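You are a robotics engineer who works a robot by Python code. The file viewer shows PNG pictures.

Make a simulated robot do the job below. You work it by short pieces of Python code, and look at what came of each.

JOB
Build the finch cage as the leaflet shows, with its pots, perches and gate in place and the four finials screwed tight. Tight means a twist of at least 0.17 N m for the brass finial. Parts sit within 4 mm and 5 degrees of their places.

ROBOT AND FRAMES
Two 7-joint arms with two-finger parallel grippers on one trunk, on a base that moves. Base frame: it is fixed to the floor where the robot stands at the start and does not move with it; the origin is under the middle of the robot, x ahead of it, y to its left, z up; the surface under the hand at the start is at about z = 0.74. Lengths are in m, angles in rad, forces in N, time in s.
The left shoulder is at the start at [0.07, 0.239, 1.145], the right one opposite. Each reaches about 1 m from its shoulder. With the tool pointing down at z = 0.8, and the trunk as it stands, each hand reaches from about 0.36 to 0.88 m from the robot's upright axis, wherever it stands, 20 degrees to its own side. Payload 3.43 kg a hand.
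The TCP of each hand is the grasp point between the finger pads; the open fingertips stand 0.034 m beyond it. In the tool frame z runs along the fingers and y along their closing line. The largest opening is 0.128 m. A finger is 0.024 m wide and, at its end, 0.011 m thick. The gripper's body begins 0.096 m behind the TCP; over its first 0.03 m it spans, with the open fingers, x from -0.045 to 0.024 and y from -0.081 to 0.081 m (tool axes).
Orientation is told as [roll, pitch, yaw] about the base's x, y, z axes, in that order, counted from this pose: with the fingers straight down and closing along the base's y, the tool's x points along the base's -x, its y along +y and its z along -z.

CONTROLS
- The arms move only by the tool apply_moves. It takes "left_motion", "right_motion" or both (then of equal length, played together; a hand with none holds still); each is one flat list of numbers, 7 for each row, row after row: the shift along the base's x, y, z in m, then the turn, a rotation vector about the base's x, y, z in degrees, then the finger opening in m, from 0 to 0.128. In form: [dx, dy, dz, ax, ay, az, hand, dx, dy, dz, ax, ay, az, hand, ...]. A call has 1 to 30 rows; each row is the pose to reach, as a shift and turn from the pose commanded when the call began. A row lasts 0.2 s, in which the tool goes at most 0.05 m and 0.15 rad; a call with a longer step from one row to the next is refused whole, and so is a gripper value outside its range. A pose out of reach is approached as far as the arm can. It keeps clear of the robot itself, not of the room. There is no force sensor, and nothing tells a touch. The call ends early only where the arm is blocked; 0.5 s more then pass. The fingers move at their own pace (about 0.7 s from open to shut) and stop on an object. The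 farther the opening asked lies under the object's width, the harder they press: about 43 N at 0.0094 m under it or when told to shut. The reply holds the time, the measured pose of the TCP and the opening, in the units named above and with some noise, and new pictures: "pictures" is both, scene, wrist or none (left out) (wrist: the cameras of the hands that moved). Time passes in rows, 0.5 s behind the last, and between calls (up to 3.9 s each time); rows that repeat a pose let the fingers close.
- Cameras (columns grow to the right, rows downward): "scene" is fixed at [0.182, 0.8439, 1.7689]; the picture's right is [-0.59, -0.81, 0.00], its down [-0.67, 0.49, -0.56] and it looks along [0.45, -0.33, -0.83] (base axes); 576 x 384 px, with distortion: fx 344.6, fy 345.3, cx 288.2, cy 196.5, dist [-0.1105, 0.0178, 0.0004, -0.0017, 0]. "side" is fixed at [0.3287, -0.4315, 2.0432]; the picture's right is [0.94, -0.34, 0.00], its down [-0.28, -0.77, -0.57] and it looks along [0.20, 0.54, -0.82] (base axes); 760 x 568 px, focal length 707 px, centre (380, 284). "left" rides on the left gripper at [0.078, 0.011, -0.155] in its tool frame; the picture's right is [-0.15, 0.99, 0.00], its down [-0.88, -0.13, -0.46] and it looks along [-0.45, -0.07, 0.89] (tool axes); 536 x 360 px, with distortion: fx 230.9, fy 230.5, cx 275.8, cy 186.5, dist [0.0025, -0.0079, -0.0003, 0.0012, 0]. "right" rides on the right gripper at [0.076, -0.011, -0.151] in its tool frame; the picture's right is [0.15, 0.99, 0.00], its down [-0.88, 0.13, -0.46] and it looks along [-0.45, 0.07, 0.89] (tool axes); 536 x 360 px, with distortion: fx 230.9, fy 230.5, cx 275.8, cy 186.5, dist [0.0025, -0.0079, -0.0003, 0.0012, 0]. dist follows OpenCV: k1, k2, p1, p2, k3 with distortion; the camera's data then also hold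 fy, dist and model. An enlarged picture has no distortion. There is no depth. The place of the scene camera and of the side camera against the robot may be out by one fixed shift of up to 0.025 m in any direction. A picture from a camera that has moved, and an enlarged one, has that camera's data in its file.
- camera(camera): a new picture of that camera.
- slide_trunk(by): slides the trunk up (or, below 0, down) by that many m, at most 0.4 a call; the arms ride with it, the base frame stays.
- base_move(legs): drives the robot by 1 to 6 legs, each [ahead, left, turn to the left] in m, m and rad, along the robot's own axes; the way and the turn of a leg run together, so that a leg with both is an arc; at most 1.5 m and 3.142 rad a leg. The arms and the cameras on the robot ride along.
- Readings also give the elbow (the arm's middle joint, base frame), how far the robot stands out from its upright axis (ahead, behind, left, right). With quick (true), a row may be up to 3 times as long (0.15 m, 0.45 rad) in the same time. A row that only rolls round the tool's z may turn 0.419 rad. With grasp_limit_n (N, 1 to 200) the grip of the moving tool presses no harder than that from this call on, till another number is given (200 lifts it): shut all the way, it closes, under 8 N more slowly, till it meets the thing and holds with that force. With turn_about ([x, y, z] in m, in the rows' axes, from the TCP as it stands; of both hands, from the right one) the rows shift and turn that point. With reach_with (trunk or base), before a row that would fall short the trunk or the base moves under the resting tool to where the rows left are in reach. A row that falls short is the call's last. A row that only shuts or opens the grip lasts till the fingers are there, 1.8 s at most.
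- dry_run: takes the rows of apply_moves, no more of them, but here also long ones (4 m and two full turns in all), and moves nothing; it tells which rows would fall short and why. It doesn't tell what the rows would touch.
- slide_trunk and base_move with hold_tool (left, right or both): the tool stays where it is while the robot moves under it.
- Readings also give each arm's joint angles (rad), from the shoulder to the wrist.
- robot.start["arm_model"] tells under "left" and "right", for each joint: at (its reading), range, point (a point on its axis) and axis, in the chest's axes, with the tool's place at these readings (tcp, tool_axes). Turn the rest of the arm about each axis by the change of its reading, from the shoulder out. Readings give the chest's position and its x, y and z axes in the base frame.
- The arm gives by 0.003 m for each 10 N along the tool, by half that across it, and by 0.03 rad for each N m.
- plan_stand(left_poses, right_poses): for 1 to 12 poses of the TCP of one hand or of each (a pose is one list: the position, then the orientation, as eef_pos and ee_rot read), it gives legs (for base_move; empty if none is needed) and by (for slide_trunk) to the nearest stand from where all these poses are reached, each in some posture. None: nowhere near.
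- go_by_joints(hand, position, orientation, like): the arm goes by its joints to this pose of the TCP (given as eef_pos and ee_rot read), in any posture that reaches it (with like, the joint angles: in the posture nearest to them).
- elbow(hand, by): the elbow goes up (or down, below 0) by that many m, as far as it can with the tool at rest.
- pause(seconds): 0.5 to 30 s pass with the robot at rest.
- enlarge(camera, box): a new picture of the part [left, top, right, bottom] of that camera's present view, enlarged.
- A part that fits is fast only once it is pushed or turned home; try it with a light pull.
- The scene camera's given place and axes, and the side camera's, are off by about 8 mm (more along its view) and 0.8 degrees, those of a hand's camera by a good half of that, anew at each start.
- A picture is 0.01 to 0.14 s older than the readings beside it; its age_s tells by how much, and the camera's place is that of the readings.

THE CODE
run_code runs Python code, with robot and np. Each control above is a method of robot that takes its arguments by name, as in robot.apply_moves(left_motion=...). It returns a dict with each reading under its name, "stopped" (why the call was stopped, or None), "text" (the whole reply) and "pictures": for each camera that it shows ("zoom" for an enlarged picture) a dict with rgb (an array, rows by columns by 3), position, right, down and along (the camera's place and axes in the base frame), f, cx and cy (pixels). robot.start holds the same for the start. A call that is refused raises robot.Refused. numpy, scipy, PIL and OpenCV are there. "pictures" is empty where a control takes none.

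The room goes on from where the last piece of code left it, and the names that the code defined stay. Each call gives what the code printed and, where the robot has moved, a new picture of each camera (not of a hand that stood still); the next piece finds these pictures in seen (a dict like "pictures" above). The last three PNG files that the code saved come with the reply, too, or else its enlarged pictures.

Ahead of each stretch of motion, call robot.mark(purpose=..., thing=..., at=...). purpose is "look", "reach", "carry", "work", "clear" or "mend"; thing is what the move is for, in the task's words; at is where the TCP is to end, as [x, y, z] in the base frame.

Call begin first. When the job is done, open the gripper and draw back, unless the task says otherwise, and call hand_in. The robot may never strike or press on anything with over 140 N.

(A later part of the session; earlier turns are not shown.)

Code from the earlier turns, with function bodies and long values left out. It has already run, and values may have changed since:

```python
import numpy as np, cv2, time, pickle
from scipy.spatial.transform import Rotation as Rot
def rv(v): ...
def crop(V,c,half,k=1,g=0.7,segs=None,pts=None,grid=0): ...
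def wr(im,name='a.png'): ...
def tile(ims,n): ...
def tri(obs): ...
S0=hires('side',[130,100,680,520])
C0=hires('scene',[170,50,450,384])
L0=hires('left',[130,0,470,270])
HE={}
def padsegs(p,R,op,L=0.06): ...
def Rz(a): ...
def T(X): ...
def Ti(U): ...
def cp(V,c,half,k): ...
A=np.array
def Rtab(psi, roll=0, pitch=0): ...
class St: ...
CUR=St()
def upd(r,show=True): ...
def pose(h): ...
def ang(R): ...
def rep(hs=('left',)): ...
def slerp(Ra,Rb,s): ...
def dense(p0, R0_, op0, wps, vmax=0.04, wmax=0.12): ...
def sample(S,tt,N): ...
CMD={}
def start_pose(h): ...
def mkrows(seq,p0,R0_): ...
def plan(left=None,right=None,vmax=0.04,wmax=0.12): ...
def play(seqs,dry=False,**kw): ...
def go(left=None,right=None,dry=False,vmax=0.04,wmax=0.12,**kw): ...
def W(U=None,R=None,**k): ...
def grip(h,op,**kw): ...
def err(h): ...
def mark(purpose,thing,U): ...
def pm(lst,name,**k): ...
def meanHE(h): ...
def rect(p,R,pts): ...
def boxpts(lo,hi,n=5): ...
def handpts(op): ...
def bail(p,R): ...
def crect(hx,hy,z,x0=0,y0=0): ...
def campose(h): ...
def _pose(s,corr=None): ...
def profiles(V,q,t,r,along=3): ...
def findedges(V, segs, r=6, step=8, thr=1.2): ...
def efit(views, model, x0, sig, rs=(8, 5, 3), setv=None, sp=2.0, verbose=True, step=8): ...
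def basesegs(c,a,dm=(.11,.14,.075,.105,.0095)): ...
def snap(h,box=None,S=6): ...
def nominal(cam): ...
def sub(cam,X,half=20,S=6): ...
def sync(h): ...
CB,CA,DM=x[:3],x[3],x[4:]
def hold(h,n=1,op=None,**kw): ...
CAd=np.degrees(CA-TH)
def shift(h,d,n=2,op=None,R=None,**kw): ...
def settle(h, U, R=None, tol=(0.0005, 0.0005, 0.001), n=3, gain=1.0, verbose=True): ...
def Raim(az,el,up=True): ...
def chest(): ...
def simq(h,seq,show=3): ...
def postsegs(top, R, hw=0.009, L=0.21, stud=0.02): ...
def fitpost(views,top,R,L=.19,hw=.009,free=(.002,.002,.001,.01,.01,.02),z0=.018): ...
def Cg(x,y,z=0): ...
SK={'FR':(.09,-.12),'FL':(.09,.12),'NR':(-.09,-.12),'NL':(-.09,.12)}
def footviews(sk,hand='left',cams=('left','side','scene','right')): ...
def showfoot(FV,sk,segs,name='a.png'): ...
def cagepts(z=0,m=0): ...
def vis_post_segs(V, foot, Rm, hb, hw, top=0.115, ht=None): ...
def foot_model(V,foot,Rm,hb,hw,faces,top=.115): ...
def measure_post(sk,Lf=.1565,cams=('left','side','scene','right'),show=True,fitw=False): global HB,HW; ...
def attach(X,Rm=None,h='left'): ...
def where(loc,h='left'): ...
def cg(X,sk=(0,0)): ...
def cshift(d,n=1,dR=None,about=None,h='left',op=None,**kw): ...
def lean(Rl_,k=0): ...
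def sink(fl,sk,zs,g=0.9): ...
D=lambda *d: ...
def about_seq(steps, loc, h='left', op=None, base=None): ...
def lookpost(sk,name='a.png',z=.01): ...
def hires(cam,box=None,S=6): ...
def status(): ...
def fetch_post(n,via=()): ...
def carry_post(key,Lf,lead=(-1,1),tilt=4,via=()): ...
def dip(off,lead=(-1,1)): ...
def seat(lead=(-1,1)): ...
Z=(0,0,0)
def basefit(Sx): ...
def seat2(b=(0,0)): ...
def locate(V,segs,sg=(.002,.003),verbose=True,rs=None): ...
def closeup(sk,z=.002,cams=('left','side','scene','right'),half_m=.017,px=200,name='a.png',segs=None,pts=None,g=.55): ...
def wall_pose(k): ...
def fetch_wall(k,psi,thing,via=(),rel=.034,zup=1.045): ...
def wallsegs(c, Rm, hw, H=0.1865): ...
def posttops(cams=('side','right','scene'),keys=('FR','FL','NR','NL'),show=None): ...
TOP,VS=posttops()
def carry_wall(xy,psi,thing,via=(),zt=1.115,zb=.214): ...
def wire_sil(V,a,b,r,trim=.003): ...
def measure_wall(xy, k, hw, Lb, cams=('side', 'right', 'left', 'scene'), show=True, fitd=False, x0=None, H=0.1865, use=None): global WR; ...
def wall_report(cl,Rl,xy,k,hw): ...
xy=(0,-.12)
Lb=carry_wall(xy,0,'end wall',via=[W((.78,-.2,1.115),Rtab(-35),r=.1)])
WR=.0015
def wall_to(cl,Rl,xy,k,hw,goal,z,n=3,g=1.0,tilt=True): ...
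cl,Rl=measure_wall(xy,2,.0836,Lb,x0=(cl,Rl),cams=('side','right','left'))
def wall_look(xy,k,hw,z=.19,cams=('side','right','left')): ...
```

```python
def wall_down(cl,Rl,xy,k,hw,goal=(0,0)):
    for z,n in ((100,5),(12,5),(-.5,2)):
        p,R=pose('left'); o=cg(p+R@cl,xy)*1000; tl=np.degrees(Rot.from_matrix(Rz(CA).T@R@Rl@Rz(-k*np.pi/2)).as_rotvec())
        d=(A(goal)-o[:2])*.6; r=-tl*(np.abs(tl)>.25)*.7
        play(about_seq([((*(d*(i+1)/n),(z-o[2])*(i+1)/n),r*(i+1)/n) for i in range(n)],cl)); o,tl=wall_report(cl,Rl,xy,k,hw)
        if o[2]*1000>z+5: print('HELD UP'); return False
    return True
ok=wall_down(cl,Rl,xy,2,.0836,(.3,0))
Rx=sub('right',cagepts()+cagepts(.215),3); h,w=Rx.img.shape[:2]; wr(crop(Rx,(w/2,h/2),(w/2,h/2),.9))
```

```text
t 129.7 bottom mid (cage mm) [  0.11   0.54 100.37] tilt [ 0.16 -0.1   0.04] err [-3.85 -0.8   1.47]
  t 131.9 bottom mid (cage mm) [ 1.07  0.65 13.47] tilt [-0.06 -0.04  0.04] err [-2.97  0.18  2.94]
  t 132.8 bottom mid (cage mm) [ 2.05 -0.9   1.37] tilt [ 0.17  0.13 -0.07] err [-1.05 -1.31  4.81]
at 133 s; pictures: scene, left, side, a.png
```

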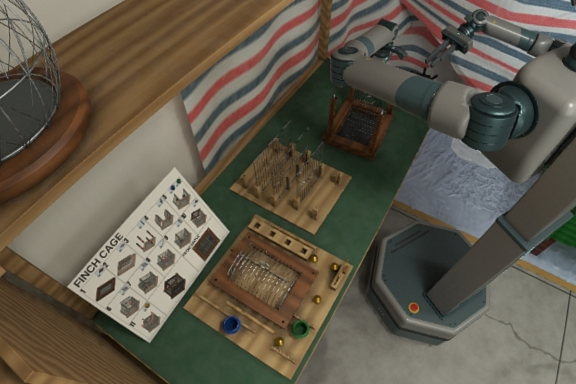

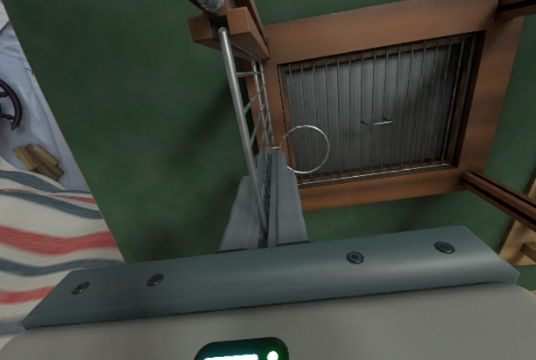

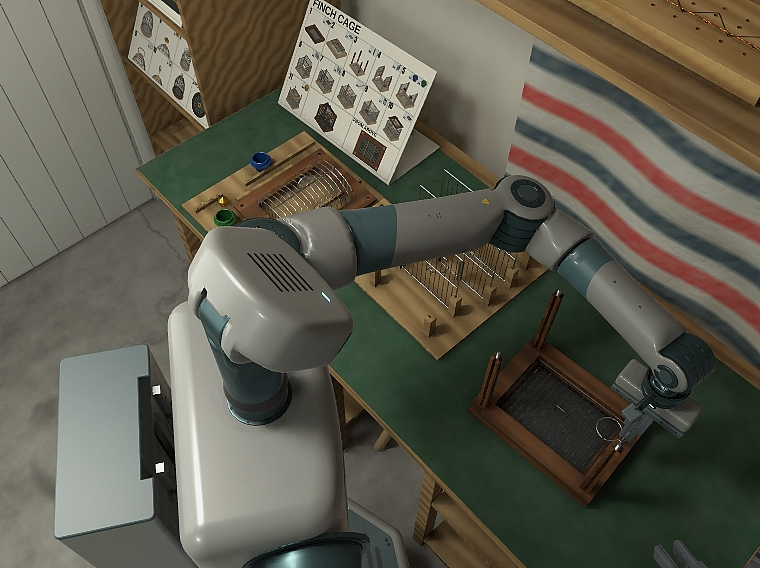

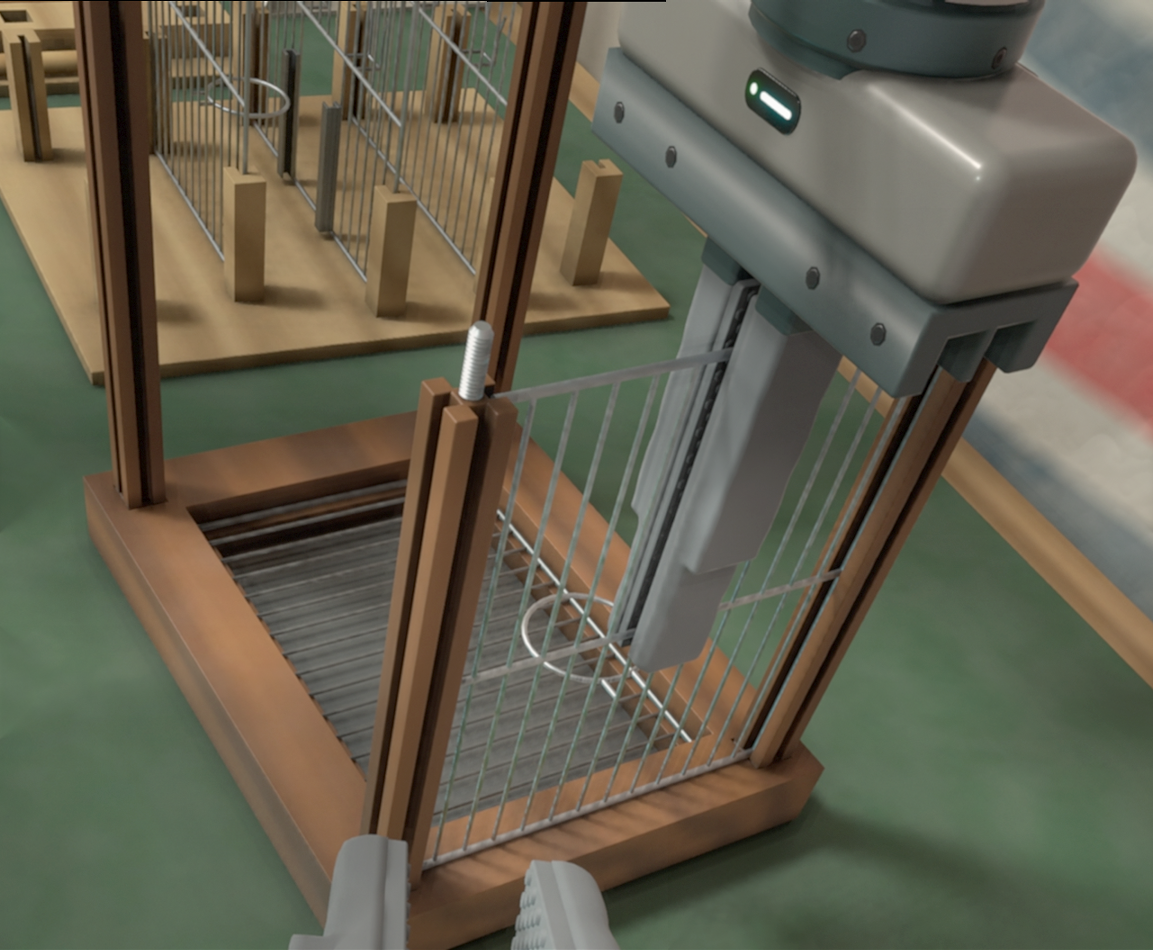

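```python
fetch_wall(2,-90,('end wall','end wall'),rel=.02,zup=1.04)
TOP,VS=posttops(('side','right'))
xy=(0,.12); Lb=carry_wall(xy,-180,'end wall')
cl,Rl=measure_wall(xy,0,.0836,Lb,cams=('side','right','left'))
```

```text
left t=139.3 T [0.8077 0.0569 0.865 ] rpy [ -0.06  -0.29 -90.42] op 0.0238 q [1.159, 1.461, -1.606, 2.105, 1.295, -1.211, -0.365] elb [0.668 0.341 1.228] chest z 1.2592
left t=140.4 T [0.8085 0.0577 0.8645] rpy [ -0.06  -0.29 -90.42] op 0.0023 q [1.159, 1.463, -1.606, 2.105, 1.293, -1.211, -0.365] elb [0.664 0.34  1.23 ] chest z 1.2592
  efit n,med|e|,inl: [('side', 80, 0.17, 0.96), ('right', 119, 0.17, 0.93)]
FR [  0.28  -0.39 208.  ] [ 0.03 -0.09  3.49]
  efit n,med|e|,inl: [('side', 77, 0.33, 0.51), ('right', 105, 0.17, 0.87)]
FL [  1.49   1.67 208.  ] [ 0.17 -0.12  5.51]
  efit n,med|e|,inl: [('side', 69, 0.39, 0.74), ('right', 115, 0.25, 0.97)]
NR [  0.42   0.16 208.  ] [-0.18  0.12  4.22]
  efit n,med|e|,inl: [('side', 68, 0.04, 0.99), ('right', 116, 0.15, 0.96)]
NL [  0.17   0.08 208.  ] [0.07 0.04 4.15]
left t=144.7 T [ 0.7737 -0.2193  1.1055] rpy [   0.06    0.   -175.57] op 0.0023 q [1.593, 0.834, -1.353, 2.093, 1.7, -1.766, -1.272] elb [0.812 0.111 1.274] chest z 1.2589
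  efit n,med|e|,inl: [('side', 213, 0.3, 0.88), ('right', 0, 0, 0), ('left', 48, 2.54, 0.23)]
  vs start [0.73 0.56 2.86] [0.07 0.15 0.04] sd [0.25 0.28 0.76]
  t 144.7 bottom mid (cage mm) [ -2.04  -1.18 219.41] tilt [ 0.02  0.15 -0.08] err [-2.68 -1.78  2.54]
at 145 s; pictures: scene, left, side, a.png
```

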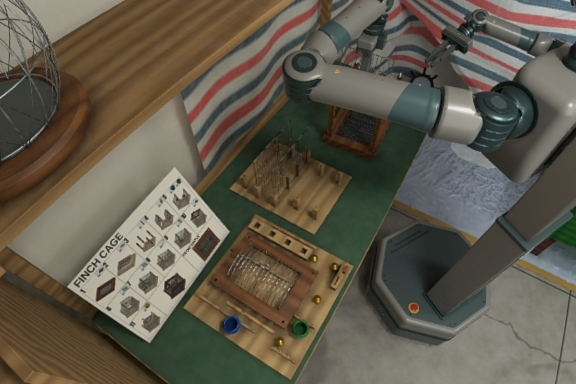

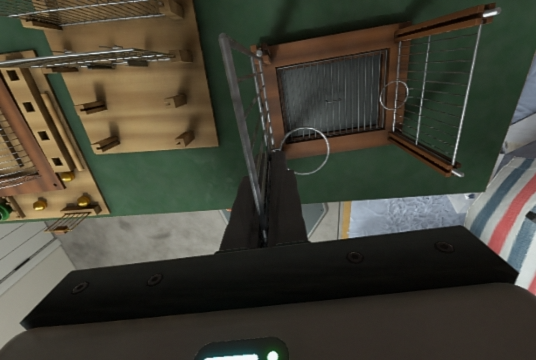

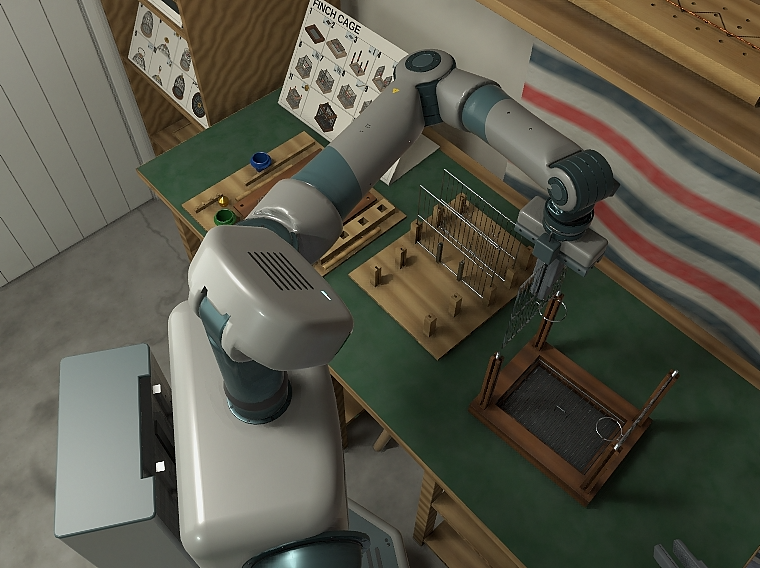

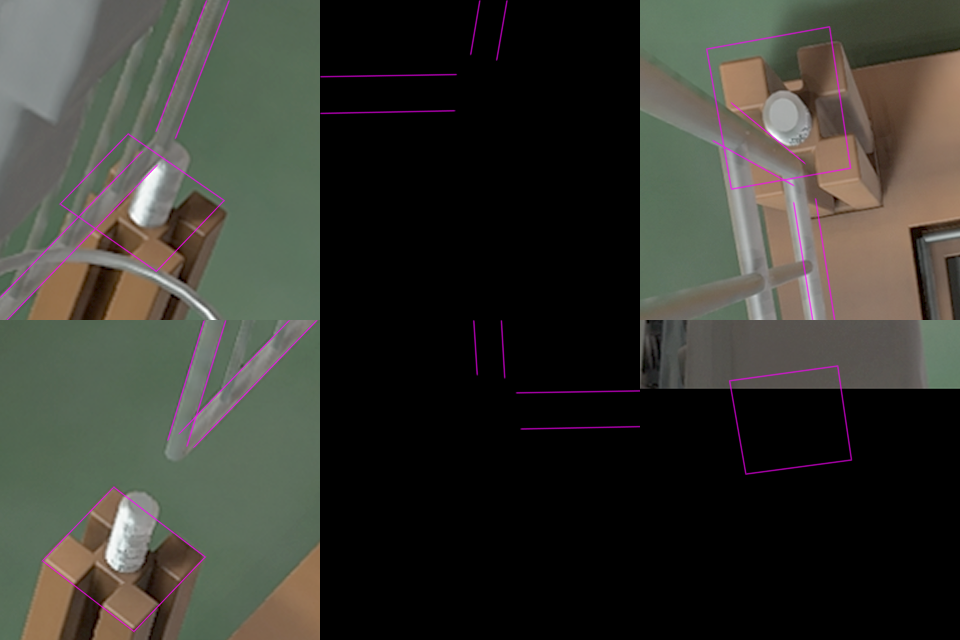

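```python
def ribsegs(c,a):
    out=[]; Rm=Rz(a)
    for sx in (1,-1):
        for sy in (1,-1):
            q=lambda x,y:c+Rm@[sx*x,sy*y,0]; o,i=.0089,.00275
            out+=[(q(o,o),q(o,i)),(q(o,o),q(i,o)),(q(o,i),q(i+.001,i)),(q(i,o),q(i,i+.001))]
    return out
def fit_top(key,views,start=None):
    c0=Cg(*SK[key],.190) if start is None else start
    x,sd=efit(views,lambda x,V:ribsegs(c0+x[:3],CA+x[3]),np.zeros(4),[.002,.002,.0003,.02],rs=(8,5,3),step=4,verbose=False)
    TOP[key]=(c0+x[:3]+[0,0,.018],None); print(key,(cg(c0+x[:3],SK[key])*1000).round(2),np.degrees(x[3]).round(1),'sd',(sd[:3]*1000).round(2))
Lx=snap('left',[195,0,536,190]); locate(Lx,basesegs(CB,CA,DM)); Sx=sub('side',cagepts()+cagepts(.215),3)
fit_top('FL',[Lx,Sx]); fit_top('NL',[Sx])
import inspect
_efit=efit
def measure_wall(xy,k,hw,Lb,cams=('side','right','left','scene'),show=True,x0=None,H=.1865,zs=.0008):
    p,R=pose('left'); c0=p+R@[0,0,Lb] if x0 is None else where(x0[0]); Rw0=R@np.diag([1,-1,-1]) if x0 is None else R@x0[1]
    pts=[c0+Rw0@[s*(hw+.012),0,z] for s in (1,-1) for z in (-.03,H*.6)]
    VS={}
    for cam in cams:
        VS[cam]=snap('left',[150,0,420,190]) if cam=='left' else sub(cam,pts+(cagepts() if cam=='right' else []),3)
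        if cam in HE: locate(VS[cam],basesegs(CB,CA,DM),verbose=False)
    def model(x,V):
        c=c0+x[:3]; Rw=rv(x[3:6])@Rw0; q=lambda a,z:c+Rw@[a,0,z]; h=hw; r=WR
        if V.cam=='left': return wire_sil(V,q(h,0),q(.03,0),r)+wire_sil(V,q(h,0),q(h,H*.5),r)
        return wire_sil(V,q(-h,0),q(h,0),r)+wire_sil(V,q(h,0),q(h,H*.7),r)+wire_sil(V,q(-h,0),q(-h,H*.7),r)
    best=None
    for dx in ((0,0),(.0015,0),(-.0015,0),(0,.0015),(0,-.0015)):
        xs=np.r_[Rz(CA)@[*dx,0],0,0,0]
        x,sd=efit(list(VS.values()),lambda y,V:model(y+xs,V),np.zeros(6),[.002,.002,zs,.005,.005,.005],rs=(6,4,3),verbose=False); x=x+xs
        sc=0
        for V in VS.values():
            I,Fr,Q,n,b=findedges(V,model(x,V),3)
            if len(I): sg=np.array([s[:2] for s in model(x,V)]); e=((V.proj(sg[I,0]+Fr[:,None]*(sg[I,1]-sg[I,0]))-Q)*n).sum(1); sc+=(np.exp(-e**2)*np.minimum(b,6)).sum()
        sc-=8*(x[2]/zs)**2
        if best is None or sc>best[0]: best=(sc,x,sd)
    sc,x,sd=best
    c=c0+x[:3]; Rw=rv(x[3:6])@Rw0; print('  vs start',(T(x[:3])*1000).round(2),np.degrees(T(x[3:6])).round(2),'sd',(sd[:3]*1000).round(2),round(sc))
    cl,Rl=attach(c,Rw); wall_report(cl,Rl,xy,k,hw)
    if show:
        ims=[]
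        for s in (1,-1):
            for cam,V in VS.items():
                if cam=='left' and s==-1: continue
                cc=c+Rw@[s*(hw+.002),0,-.006]; kk=np.linalg.norm(cc-V.pose()[0])/V.f; half=.022/kk
                ims.append(crop(V,V.proj(cc)[0],half,165/half,segs=model(x,V)+[sg for key in SK for sg in crect(.009,.009,.190,*(A(SK[key])+cg(TOP[key][0],SK[key])[:2]))],g=.6))
        wr(tile(ims,len(ims)))
    return cl,Rl
cl,Rl=measure_wall(xy,0,.0836,Lb,cams=('side','left'))
```

```text
efit n,med|e|,inl: [('left', 516, 0.24, 0.82)]
FL [ -0.53   0.56 190.05] -0.1 sd [0.07 0.07 0.26]
NL [  0.23   0.23 190.  ] -0.0 sd [0.17 0.19 0.3 ]
  vs start [1.76 1.14 0.78] [ 0.21 -0.06  0.02] sd [0.26 0.19 0.47] 1192
  t 144.7 bottom mid (cage mm) [ -0.97  -0.68 217.32] tilt [ 0.14 -0.07 -0.09] err [-2.68 -1.78  2.54]
at 145 s; pictures: a.png
```

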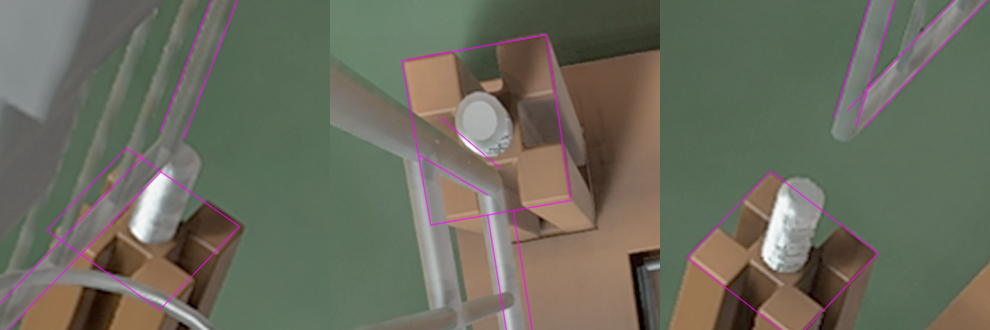

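```python
wall_to(cl,Rl,xy,0,.0836,(-.15,.2),195.5,4,tilt=False)
cl,Rl=measure_wall(xy,0,.0836,Lb,x0=(cl,Rl),cams=('side','left'))
```

```text
t 146.4 bottom mid (cage mm) [  0.37  -0.46 194.82] tilt [ 0.26  0.04 -0.1 ] err [-1.86 -2.61  1.87]
  vs start [ 0.42 -0.68 -2.01] [-0.23 -0.15  0.14] sd [0.2  0.13 0.5 ] 1090
  t 146.4 bottom mid (cage mm) [  0.73  -1.17 192.81] tilt [ 0.01 -0.09  0.04] err [-1.86 -2.61  1.87]
at 146 s; pictures: scene, left, side, a.png
```

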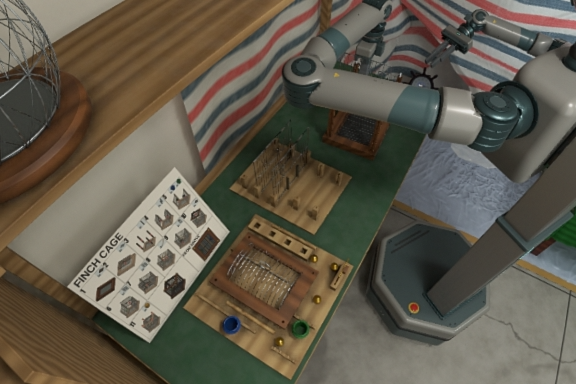

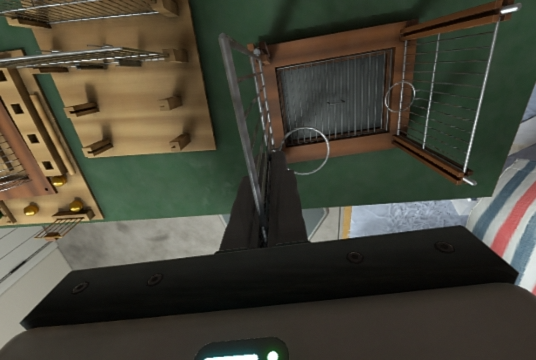

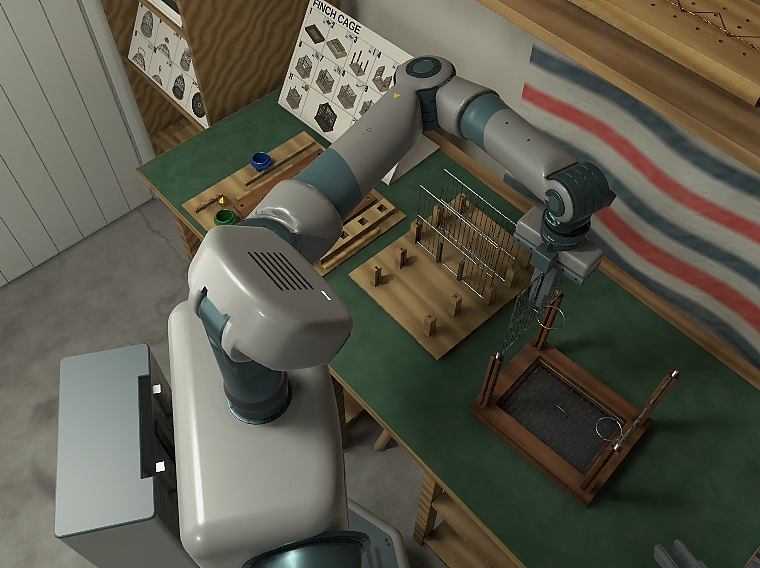

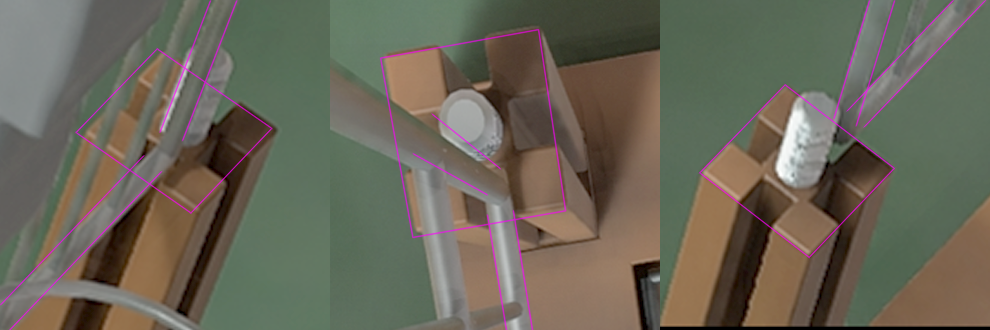

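```python
mark('work','end wall',(*T(Cg(*xy))[:2],CB[2]+.002+Lb))
play(about_seq([((-.7,1.5,0),Z),((-.7,1.5,-2),Z),((-.7,1.5,-5),Z),((-.7,1.5,-9),Z)],cl)); o,tl=wall_report(cl,Rl,xy,0,.0836)
wall_look(xy,0,.0836,cams=('side','left'))
```

```text
t 147.6 bottom mid (cage mm) [ -1.1    1.4  184.12] tilt [ 0.01 -0.26  0.22] err [-3.42 -1.67  2.17]
at 148 s; pictures: scene, left, side, a.png
```

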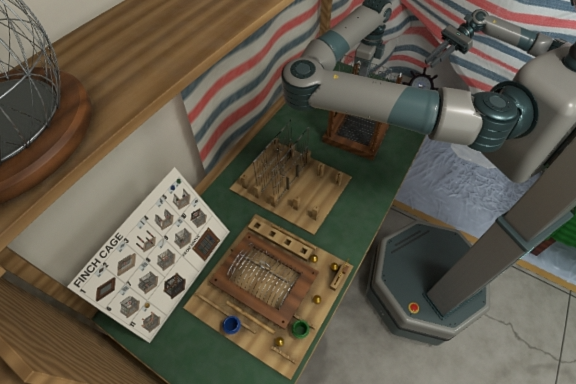

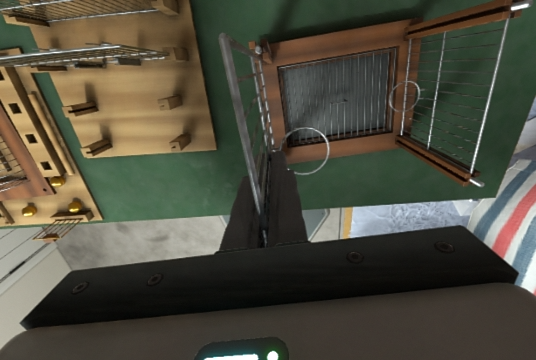

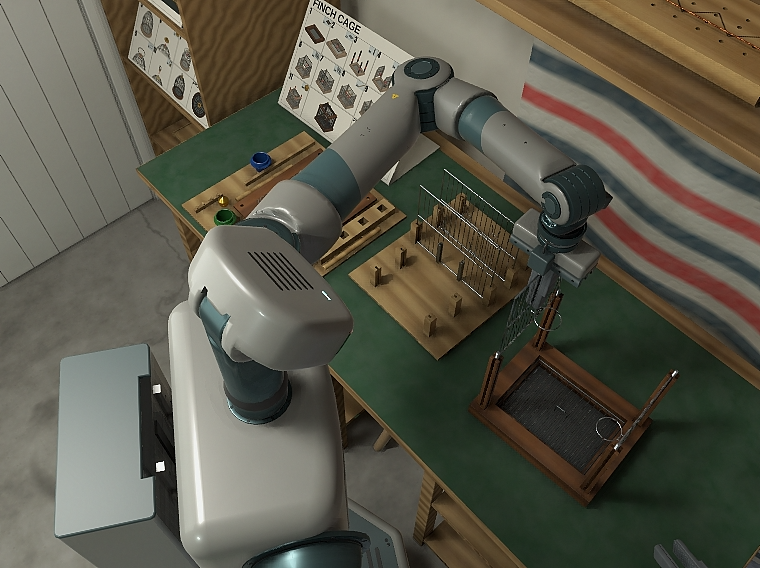

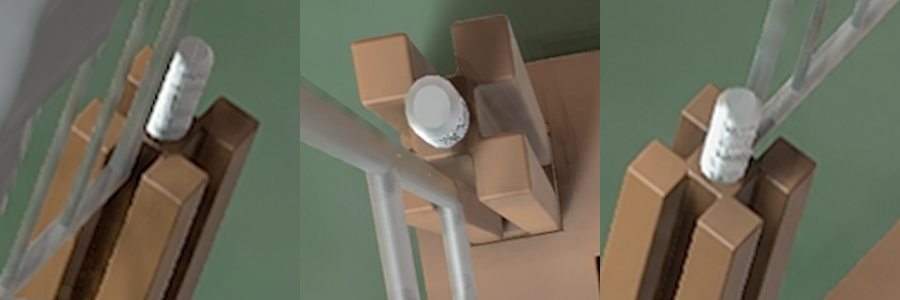

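```python
ok=wall_down(cl,Rl,xy,0,.0836,(0,.2))
def circ(c,r,n=24,Rm=np.eye(3),a0=0,a1=360):
    q=[c+Rm@[r*np.cos(a),r*np.sin(a),0] for a in np.radians(np.linspace(a0,a1,n+1))]; return list(zip(q[:-1],q[1:]))
a=cp(S0,(1140,930),(420,330),1.7); b=cp(C0,(620,1550),(520,450),1.4); c=cp(S0,(900,520),(500,340),1.5); l=lambda x,y:(L0,2*x,2*y)
g0=tri([c(251,770),b(1003,870),l(666,180)])[0]; b0=tri([b(411,836),l(891,348)])[0]; print(T(g0),T(b0))
POT={}; ims=[]
for n,c0,vs in (('green',g0,[S0,C0,L0]),('blue',b0,[C0,L0,S0])):
    def model(x,V):
        cc=c0+x[:3]; az=np.degrees(np.arctan2(*(V.pose()[0]-cc)[1::-1]))
        return circ(cc,x[3],24)+circ(cc-[0,0,x[5]],x[4],18,a0=az-110,a1=az+110)
    x,sd=efit(vs,model,[0,0,0,.0195,.026,.009],[.002,.002,.002,.001,.001,.002],rs=(5,3,2),step=4); print(n,T(c0+x[:3]),x[3:]*1000); POT[n]=c0+x[:3]
    for V in vs:
        kk=np.linalg.norm(c0-V.pose()[0])/V.f; ims.append(crop(V,V.proj(c0-[0,0,.01])[0],.036/kk,130*kk/.036,segs=model(x,V)))
wr(tile(ims,6))
```

```text
t 149.0 bottom mid (cage mm) [-0.56  1.05 98.91] tilt [-0.04 -0.09  0.1 ] err [-3.6  -1.19  1.08]
  t 150.6 bottom mid (cage mm) [ 2.01  1.02 12.21] tilt [-0.16 -0.03  0.1 ] err [-1.32 -0.29  1.29]
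  t 151.3 bottom mid (cage mm) [ 1.38 -0.54  0.11] tilt [ 0.13 -0.03 -0.01] err [-0.62 -1.89  1.9 ]
[0.582  0.5004 0.785 ] [0.7536 0.5936 0.7833]
  efit n,med|e|,inl: [('side', 91, 1.06, 0.45), ('scene', 102, 0.39, 0.94), ('left', 168, 0.16, 0.93)]
green [0.5822 0.5003 0.784 ] [18.5563 26.1192 10.3686]
  efit n,med|e|,inl: [('scene', 73, 1.28, 0.3), ('left', 127, 0.41, 0.74), ('side', 53, 0.47, 0.87)]
blue [0.7552 0.5933 0.783 ] [19.5153 26.1878 10.2109]
at 151 s; pictures: scene, left, side, a.png
```

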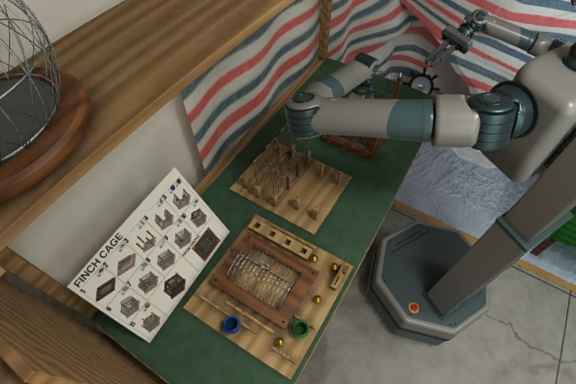

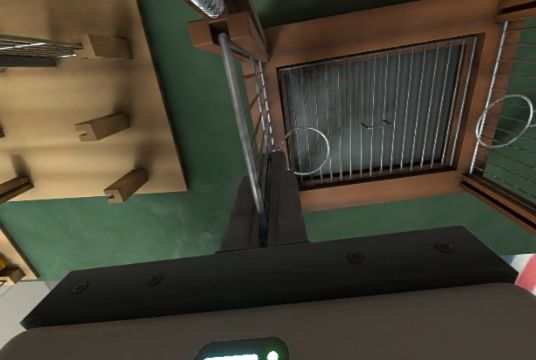

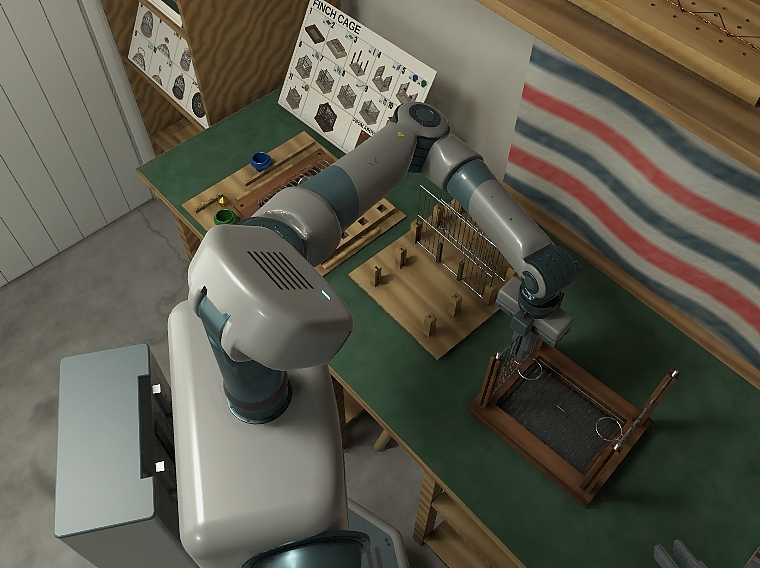

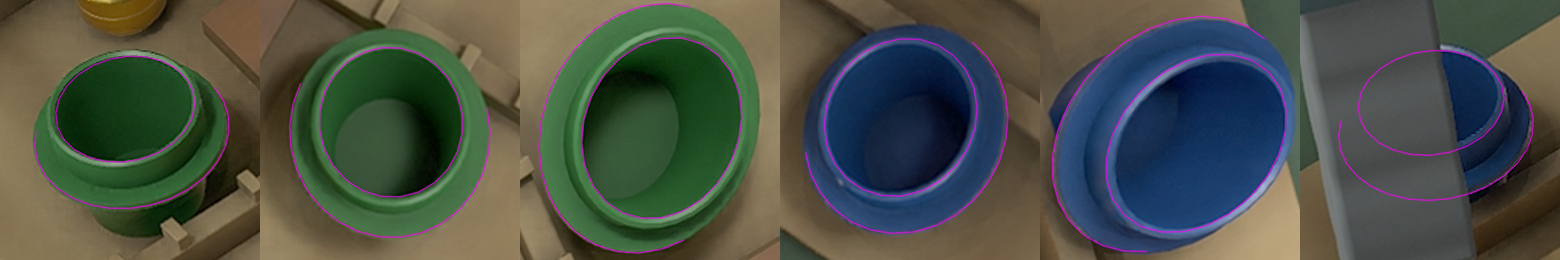

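```python
g=T(POT['green']); u=T(CMD['left'][0])
mark('clear','end wall',(u[0],u[1],1.04)); grip('left',.02)
mark('reach','green pot',(g[0],g[1],.8115))
sq=plan(left=[W((u[0],u[1],1.04),r=.02,v=.04),W((.76,.2,1.04),Rtab(-110),op=.05,r=.12),W((g[0],g[1],.92),Rtab(-80),op=.06,r=.04),W((g[0],g[1],.832),v=.025)],vmax=.047,wmax=.14)
play(sq); rep()
def fit_pot(c0,views,show=True):
    def model(x,V):
        cc=c0+x[:3]; az=np.degrees(np.arctan2(*(V.pose()[0]-cc)[1::-1]))
        return circ(cc,.0186,24)+circ(cc-[0,0,.0103],.0261,18,a0=az-100,a1=az+100)
    x,sd=efit(views,model,np.zeros(3),[.002,.002,.001],rs=(12,6,3),step=5); return c0+x,model(x,views[0])
Lx=sub('left',[POT['green']],45); c_,sg=fit_pot(POT['green'],[Lx]); p,R=pose('left'); print(T(c_),T(c_-p)*1000)
wr(crop(Lx,Lx.proj(c_)[0],280,1,segs=sg+padsegs(p,R,Lx.op)))
```

```text
left t=157.4 T [0.5786 0.4995 0.8339] rpy [  0.06   0.23 -80.  ] op 0.0596 q [1.649, 2.424, -2.082, 1.717, 1.429, -1.126, -1.539] elb [0.282 0.422 1.218] chest z 1.2587
  efit n,med|e|,inl: [('left', 236, 0.24, 0.96)]
[0.5818 0.5014 0.7822] [  3.147    1.8672 -51.7317]
at 157 s; pictures: scene, left, side, a.png
```

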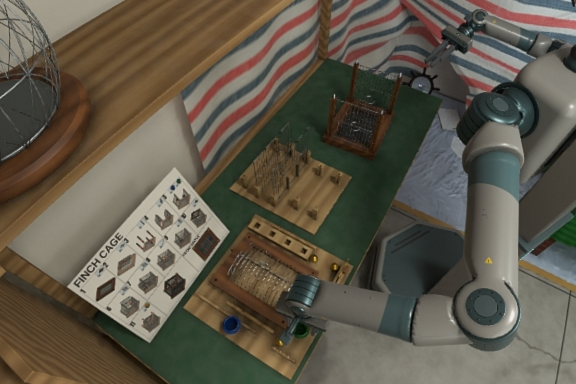

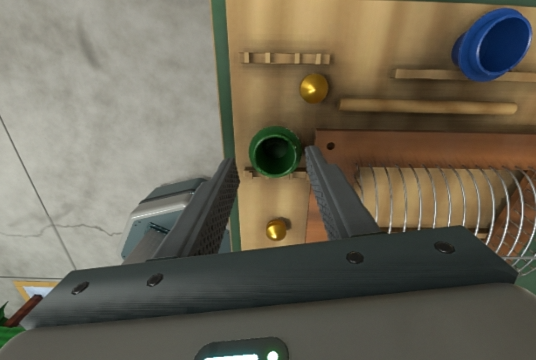

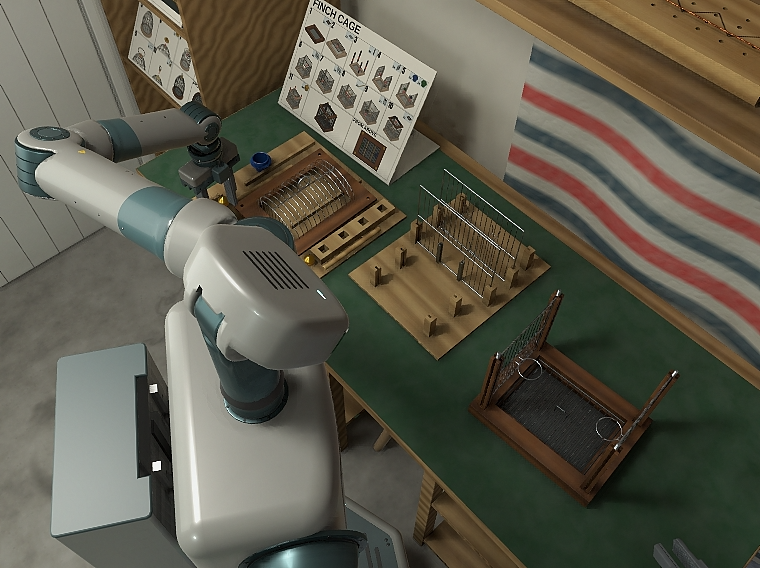

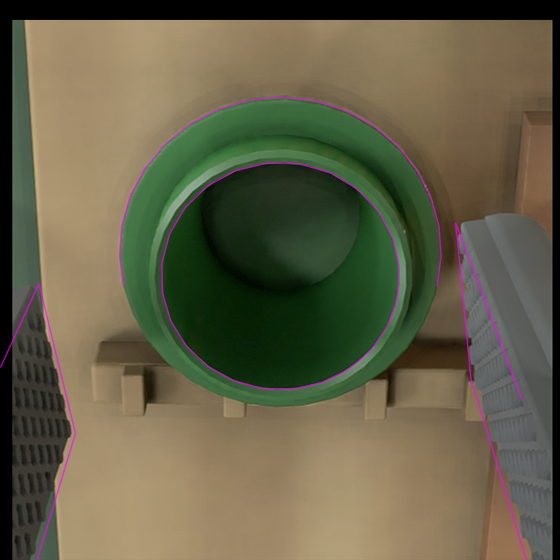

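```python
LG=snap('left',[230,0,536,260])
pc,Rc=CMD['left']; d=Ti([.003,.002,0])
play({'left':[(pc+d*.7+[0,0,-.007],Rc,.056),(pc+d+[0,0,-.016],Rc,.054),(pc+d+[0,0,-.0228],Rc,.052)]}); rep()
Lx=sub('left',[POT['green']],45); c_,sg=fit_pot(c_,[Lx]); p,R=pose('left'); print(T(c_),T(c_-p)*1000)
Cx=sub('scene',[c_],20)
wr(tile([crop(Lx,Lx.proj(c_)[0],280,.9,segs=sg),crop(Cx,Cx.proj(c_)[0],100,2.52,segs=padsegs(p,R,Lx.op))],2))
```

```text
left t=159.0 T [0.5829 0.5002 0.8112] rpy [ -0.11   0.23 -80.23] op 0.0518 q [1.688, 2.402, -2.143, 1.67, 1.419, -1.093, -1.548] elb [0.295 0.424 1.203] chest z 1.2587
  efit n,med|e|,inl: [('left', 262, 0.31, 0.84)]
[0.5823 0.4996 0.7832] [ -0.5773  -0.5938 -28.0454]
at 159 s; pictures: scene, left, side, a.png
```

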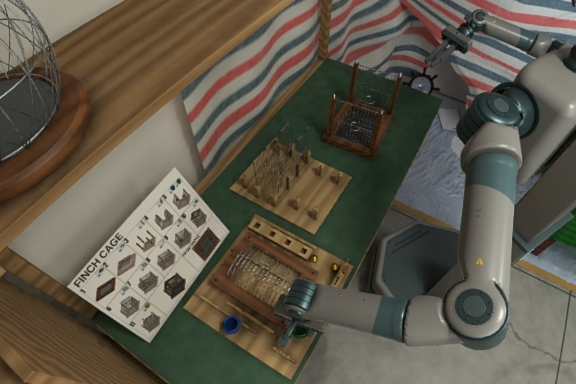

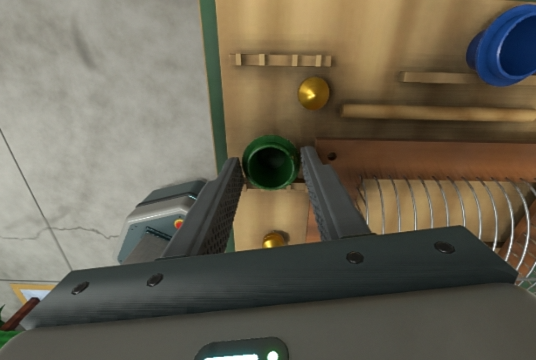

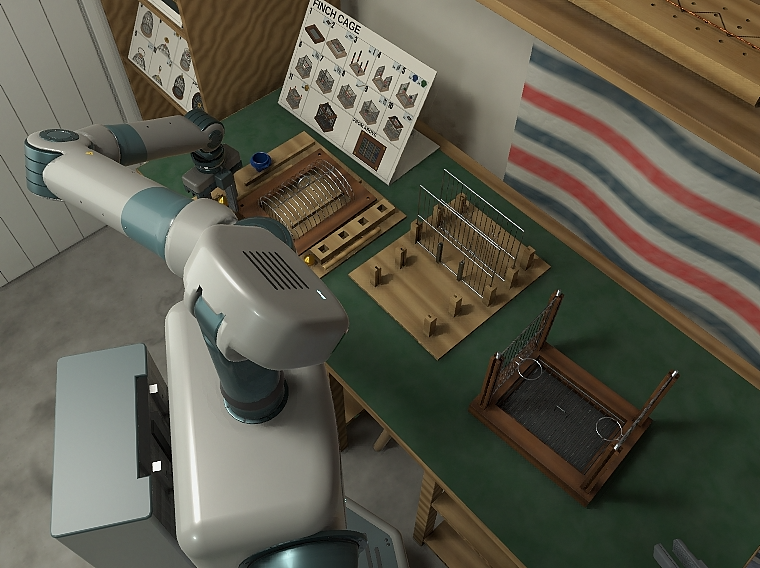

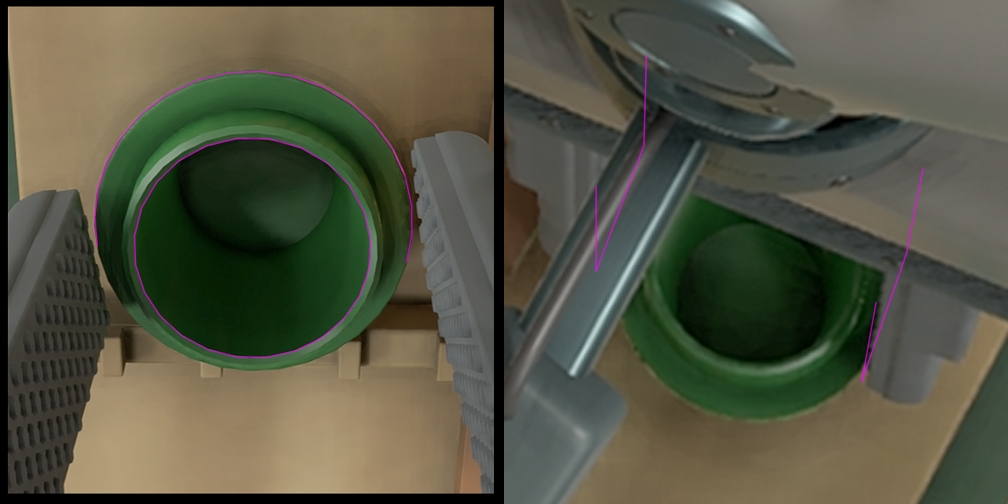

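```python
Sx=sub('side',cagepts()+cagepts(.1),3); Rx=sub('right',cagepts()+cagepts(.1),3); locate(Rx,basesegs(CB,CA,DM))
HOOP={}
for n,yy in (('L',.09),('R',-.09)):
    c0=Cg(0,yy,.0623)
    def model(x,V): return [s for a_,b_ in circ(c0+x[:3],x[3],20) for s in wire_sil(V,a_,b_,.001,0)]
    x,sd=efit([Sx,Rx],model,[0,0,0,.0225],[.002,.002,.001,.001],rs=(5,3,2),step=4); HOOP[n]=c0+x[:3]; print(n,(cg(HOOP[n])*1000).round(2),x[3])
grip('left',0,grasp_limit_n=18); rep()
pl_,_=attach(c_)
def carry_pot(side,psi,via,thing):
    u=T(CMD['left'][0]); Rt=Rtab(psi); inw=Rz(CA)@[0,-1 if side=='L' else 1,0]
    e=T(HOOP[side]+inw*.005+[0,0,.038+.008]-Rt@pl_)
    mark('carry',thing,T(HOOP[side]+[0,0,.0115]-Rt@pl_))
    play(plan(left=[W((u[0],u[1],u[2]+.05),v=.03,r=.02),*via,W(T(Ti([e[0],e[1],1.075])+inw*.008),Rt,r=.025),W(T(Ti([e[0],e[1],e[2]+.03])+inw*.004),v=.035,r=.02),W(e,v=.02)],vmax=.045,wmax=.14)); rep()
carry_pot('L',-85.45,[W((.70,.36,1.05),r=.06),W((.77,.05,1.075),r=.08)],'green pot')
def pot_state(side):
    Lx=snap('left',[190,90,360,230]); Rx=sub('right',cagepts()+cagepts(.12),3); locate(Rx,basesegs(CB,CA,DM),verbose=False)
    c=where(pl_); print('pot - hoop (cage mm)',(Rz(CA).T@(c-HOOP[side])*1000).round(2),err('left')[0])
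    Sx=sub('side',[c,HOOP[side]],25); sg=circ(c,.0186)+circ(c-[0,0,.0103],.0261)+circ(HOOP[side],.0225); ims=[]
    for V in (Lx,Rx,Sx):
        kk=np.linalg.norm(c-V.pose()[0])/V.f; ims.append(crop(V,V.proj((c+HOOP[side])/2)[0],.05/kk,220*kk/.05,segs=sg))
    wr(tile(ims,3)); return Rz(CA).T@(c-HOOP[side])*1000
o=pot_state('L')
```

```text
efit n,med|e|,inl: [('right', 412, 0.29, 0.87)]
  efit n,med|e|,inl: [('side', 127, 0.75, 0.67), ('right', 92, 1.05, 0.49)]
L [ 0.32 90.04 61.97] 0.02246438361578318
  efit n,med|e|,inl: [('side', 174, 0.32, 0.97), ('right', 142, 0.61, 0.64)]
R [  1.46 -89.72  62.03] 0.02293147882067028
left t=160.4 T [0.5824 0.5001 0.8111] rpy [ -0.4    0.17 -80.23] op 0.0385 q [1.686, 2.4, -2.143, 1.669, 1.421, -1.093, -1.55] elb [0.293 0.425 1.209] chest z 1.2587
left t=166.6 T [ 0.7777 -0.2522  0.9093] rpy [  0.23   0.11 -85.5 ] op 0.0385 q [1.265, 0.757, -1.473, 2.007, 1.316, -1.559, 0.271] elb [0.803 0.088 1.159] chest z 1.2558
pot - hoop (cage mm) [-1.59 -5.18 46.73] [-1.68 -0.37  0.73]
at 167 s; pictures: scene, left, side, a.png
```

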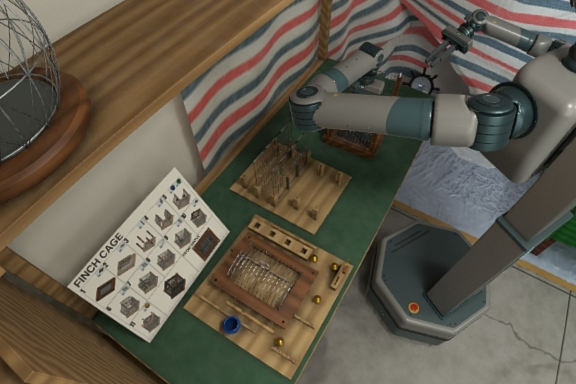

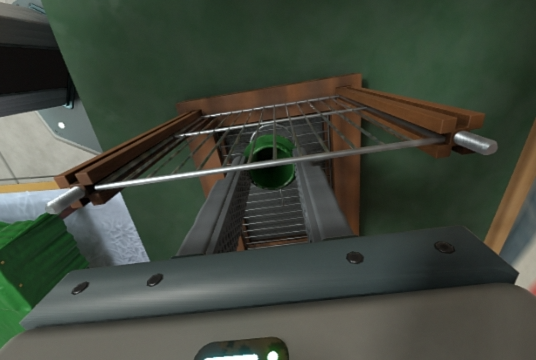

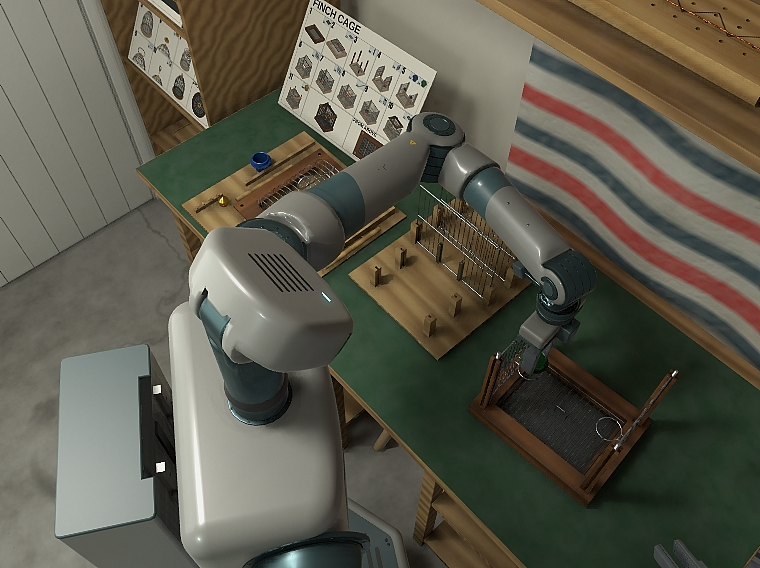

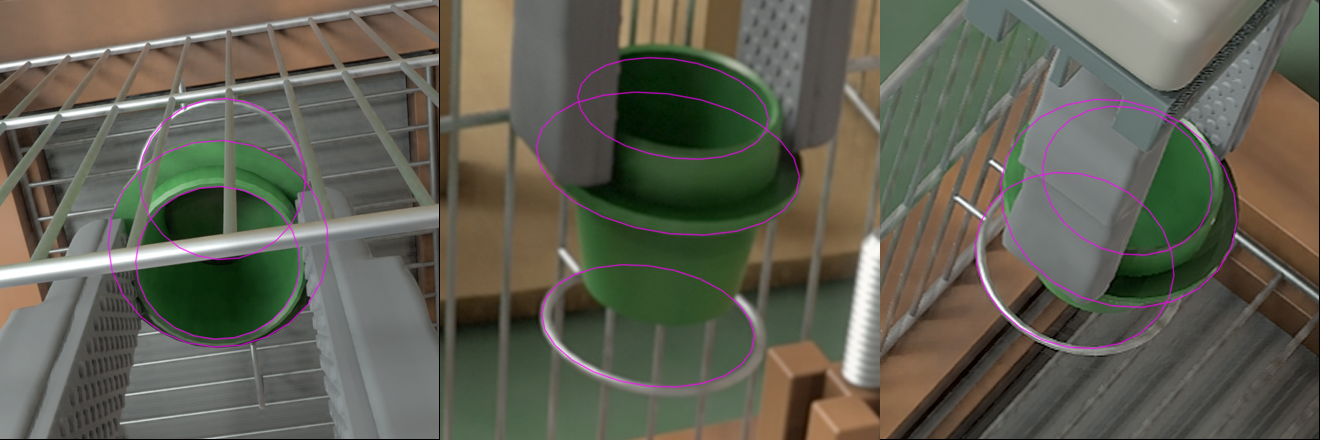

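```python
play(about_seq([((1.5,1.8,-6),Z),((1.8,2.8,-14),Z),((1.8,4.3,-23),Z),((1.8,4.8,-31),Z),((1.8,4.8,-36.5),Z)],pl_)); o=pot_state('L')
```

```text
pot - hoop (cage mm) [-1.75 -1.37 13.73] [-3.56 -1.43  4.23]
at 168 s; pictures: scene, left, side, a.png
```

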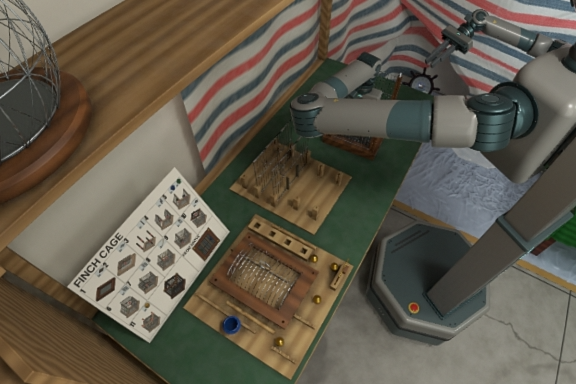

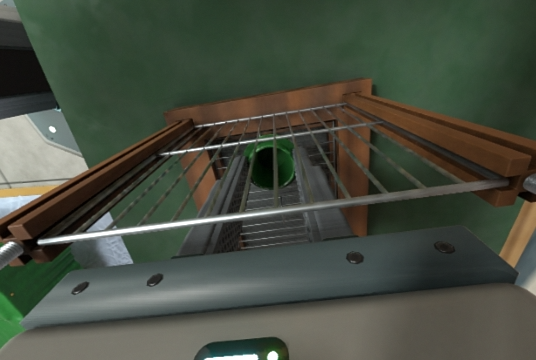

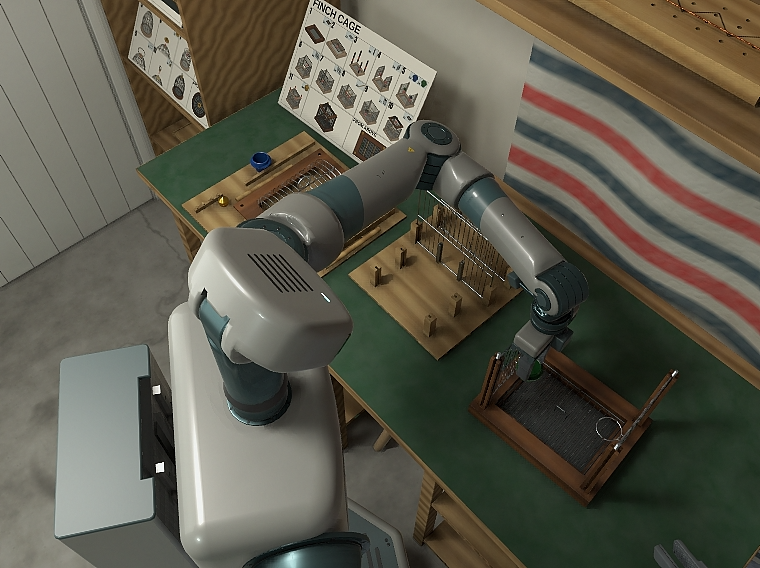

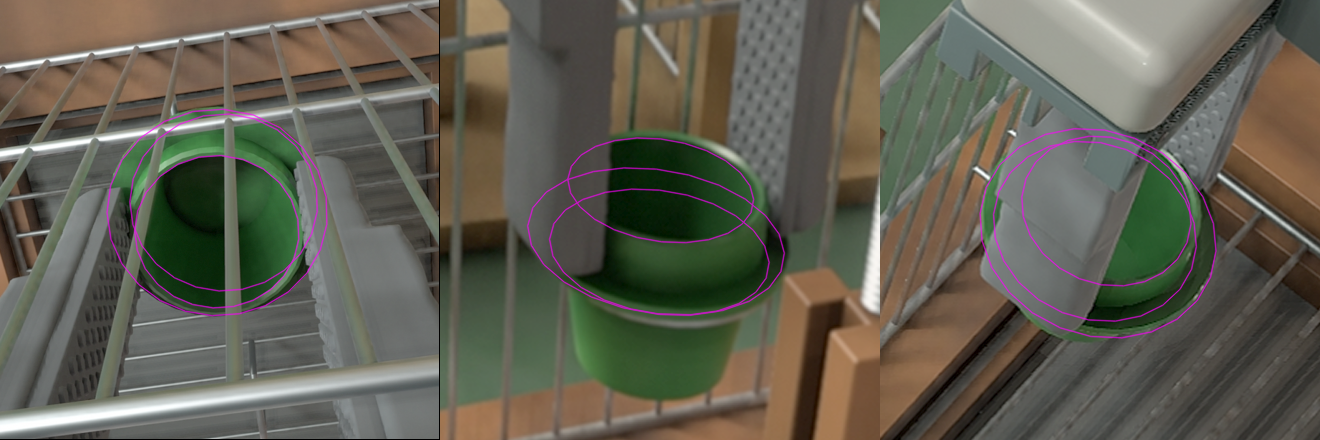

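```python
cb_,sg=fit_pot(POT['blue'],[LG]); print(T(cb_),T(POT['blue']))
g=T(POT['blue']); u=T(CMD['left'][0])
mark('clear','green pot',(u[0],u[1],1.04)); 
pc,Rc=CMD['left']; play({'left':[(pc+[0,0,.002],Rc,.052),(pc+[0,0,.002],Rc,.052)]})
mark('reach','blue pot',(g[0],g[1],.8115))
sq=plan(left=[W((u[0],u[1]-.002,.93),v=.03,r=.01),W((u[0],u[1]-.002,1.04),r=.02,v=.04),W((.78,.2,1.04),op=.06,r=.12),W((g[0],g[1],.92),Rtab(-70),op=.06,r=.04),W((g[0],g[1],.832),v=.025)],vmax=.047,wmax=.14)
play(sq); rep()
Lx=sub('left',[POT['blue']],45); c_,sg=fit_pot(POT['blue'],[Lx]); p,R=pose('left'); print(T(c_),T(c_-p)*1000)
Rx=sub('right',[HOOP['L']],30); Sx=sub('side',[HOOP['L']],30); cc=HOOP['L']
wr(tile([crop(Lx,Lx.proj(c_)[0],280,.8,segs=sg),crop(Rx,Rx.proj(cc)[0],128,1.75),crop(Sx,Sx.proj(cc)[0],128,1.75,segs=circ(cc+[0,0,.0113],.0186)+circ(cc+[0,0,.001],.026))],3))
```

```text
efit n,med|e|,inl: [('left', 184, 1.44, 0.41)]
[0.7527 0.5933 0.7852] [0.7552 0.5933 0.783 ]
left t=175.5 T [0.7539 0.5919 0.8332] rpy [  0.06   0.06 -70.2 ] op 0.0595 q [1.691, 1.908, -2.271, 0.977, 1.89, -1.066, -1.703] elb [0.503 0.427 1.226] chest z 1.2583
  efit n,med|e|,inl: [('left', 242, 0.3, 0.9)]
[0.7548 0.5942 0.7832] [  0.8982   2.2763 -49.9875]
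at 175 s; pictures: scene, left, side, a.png
```

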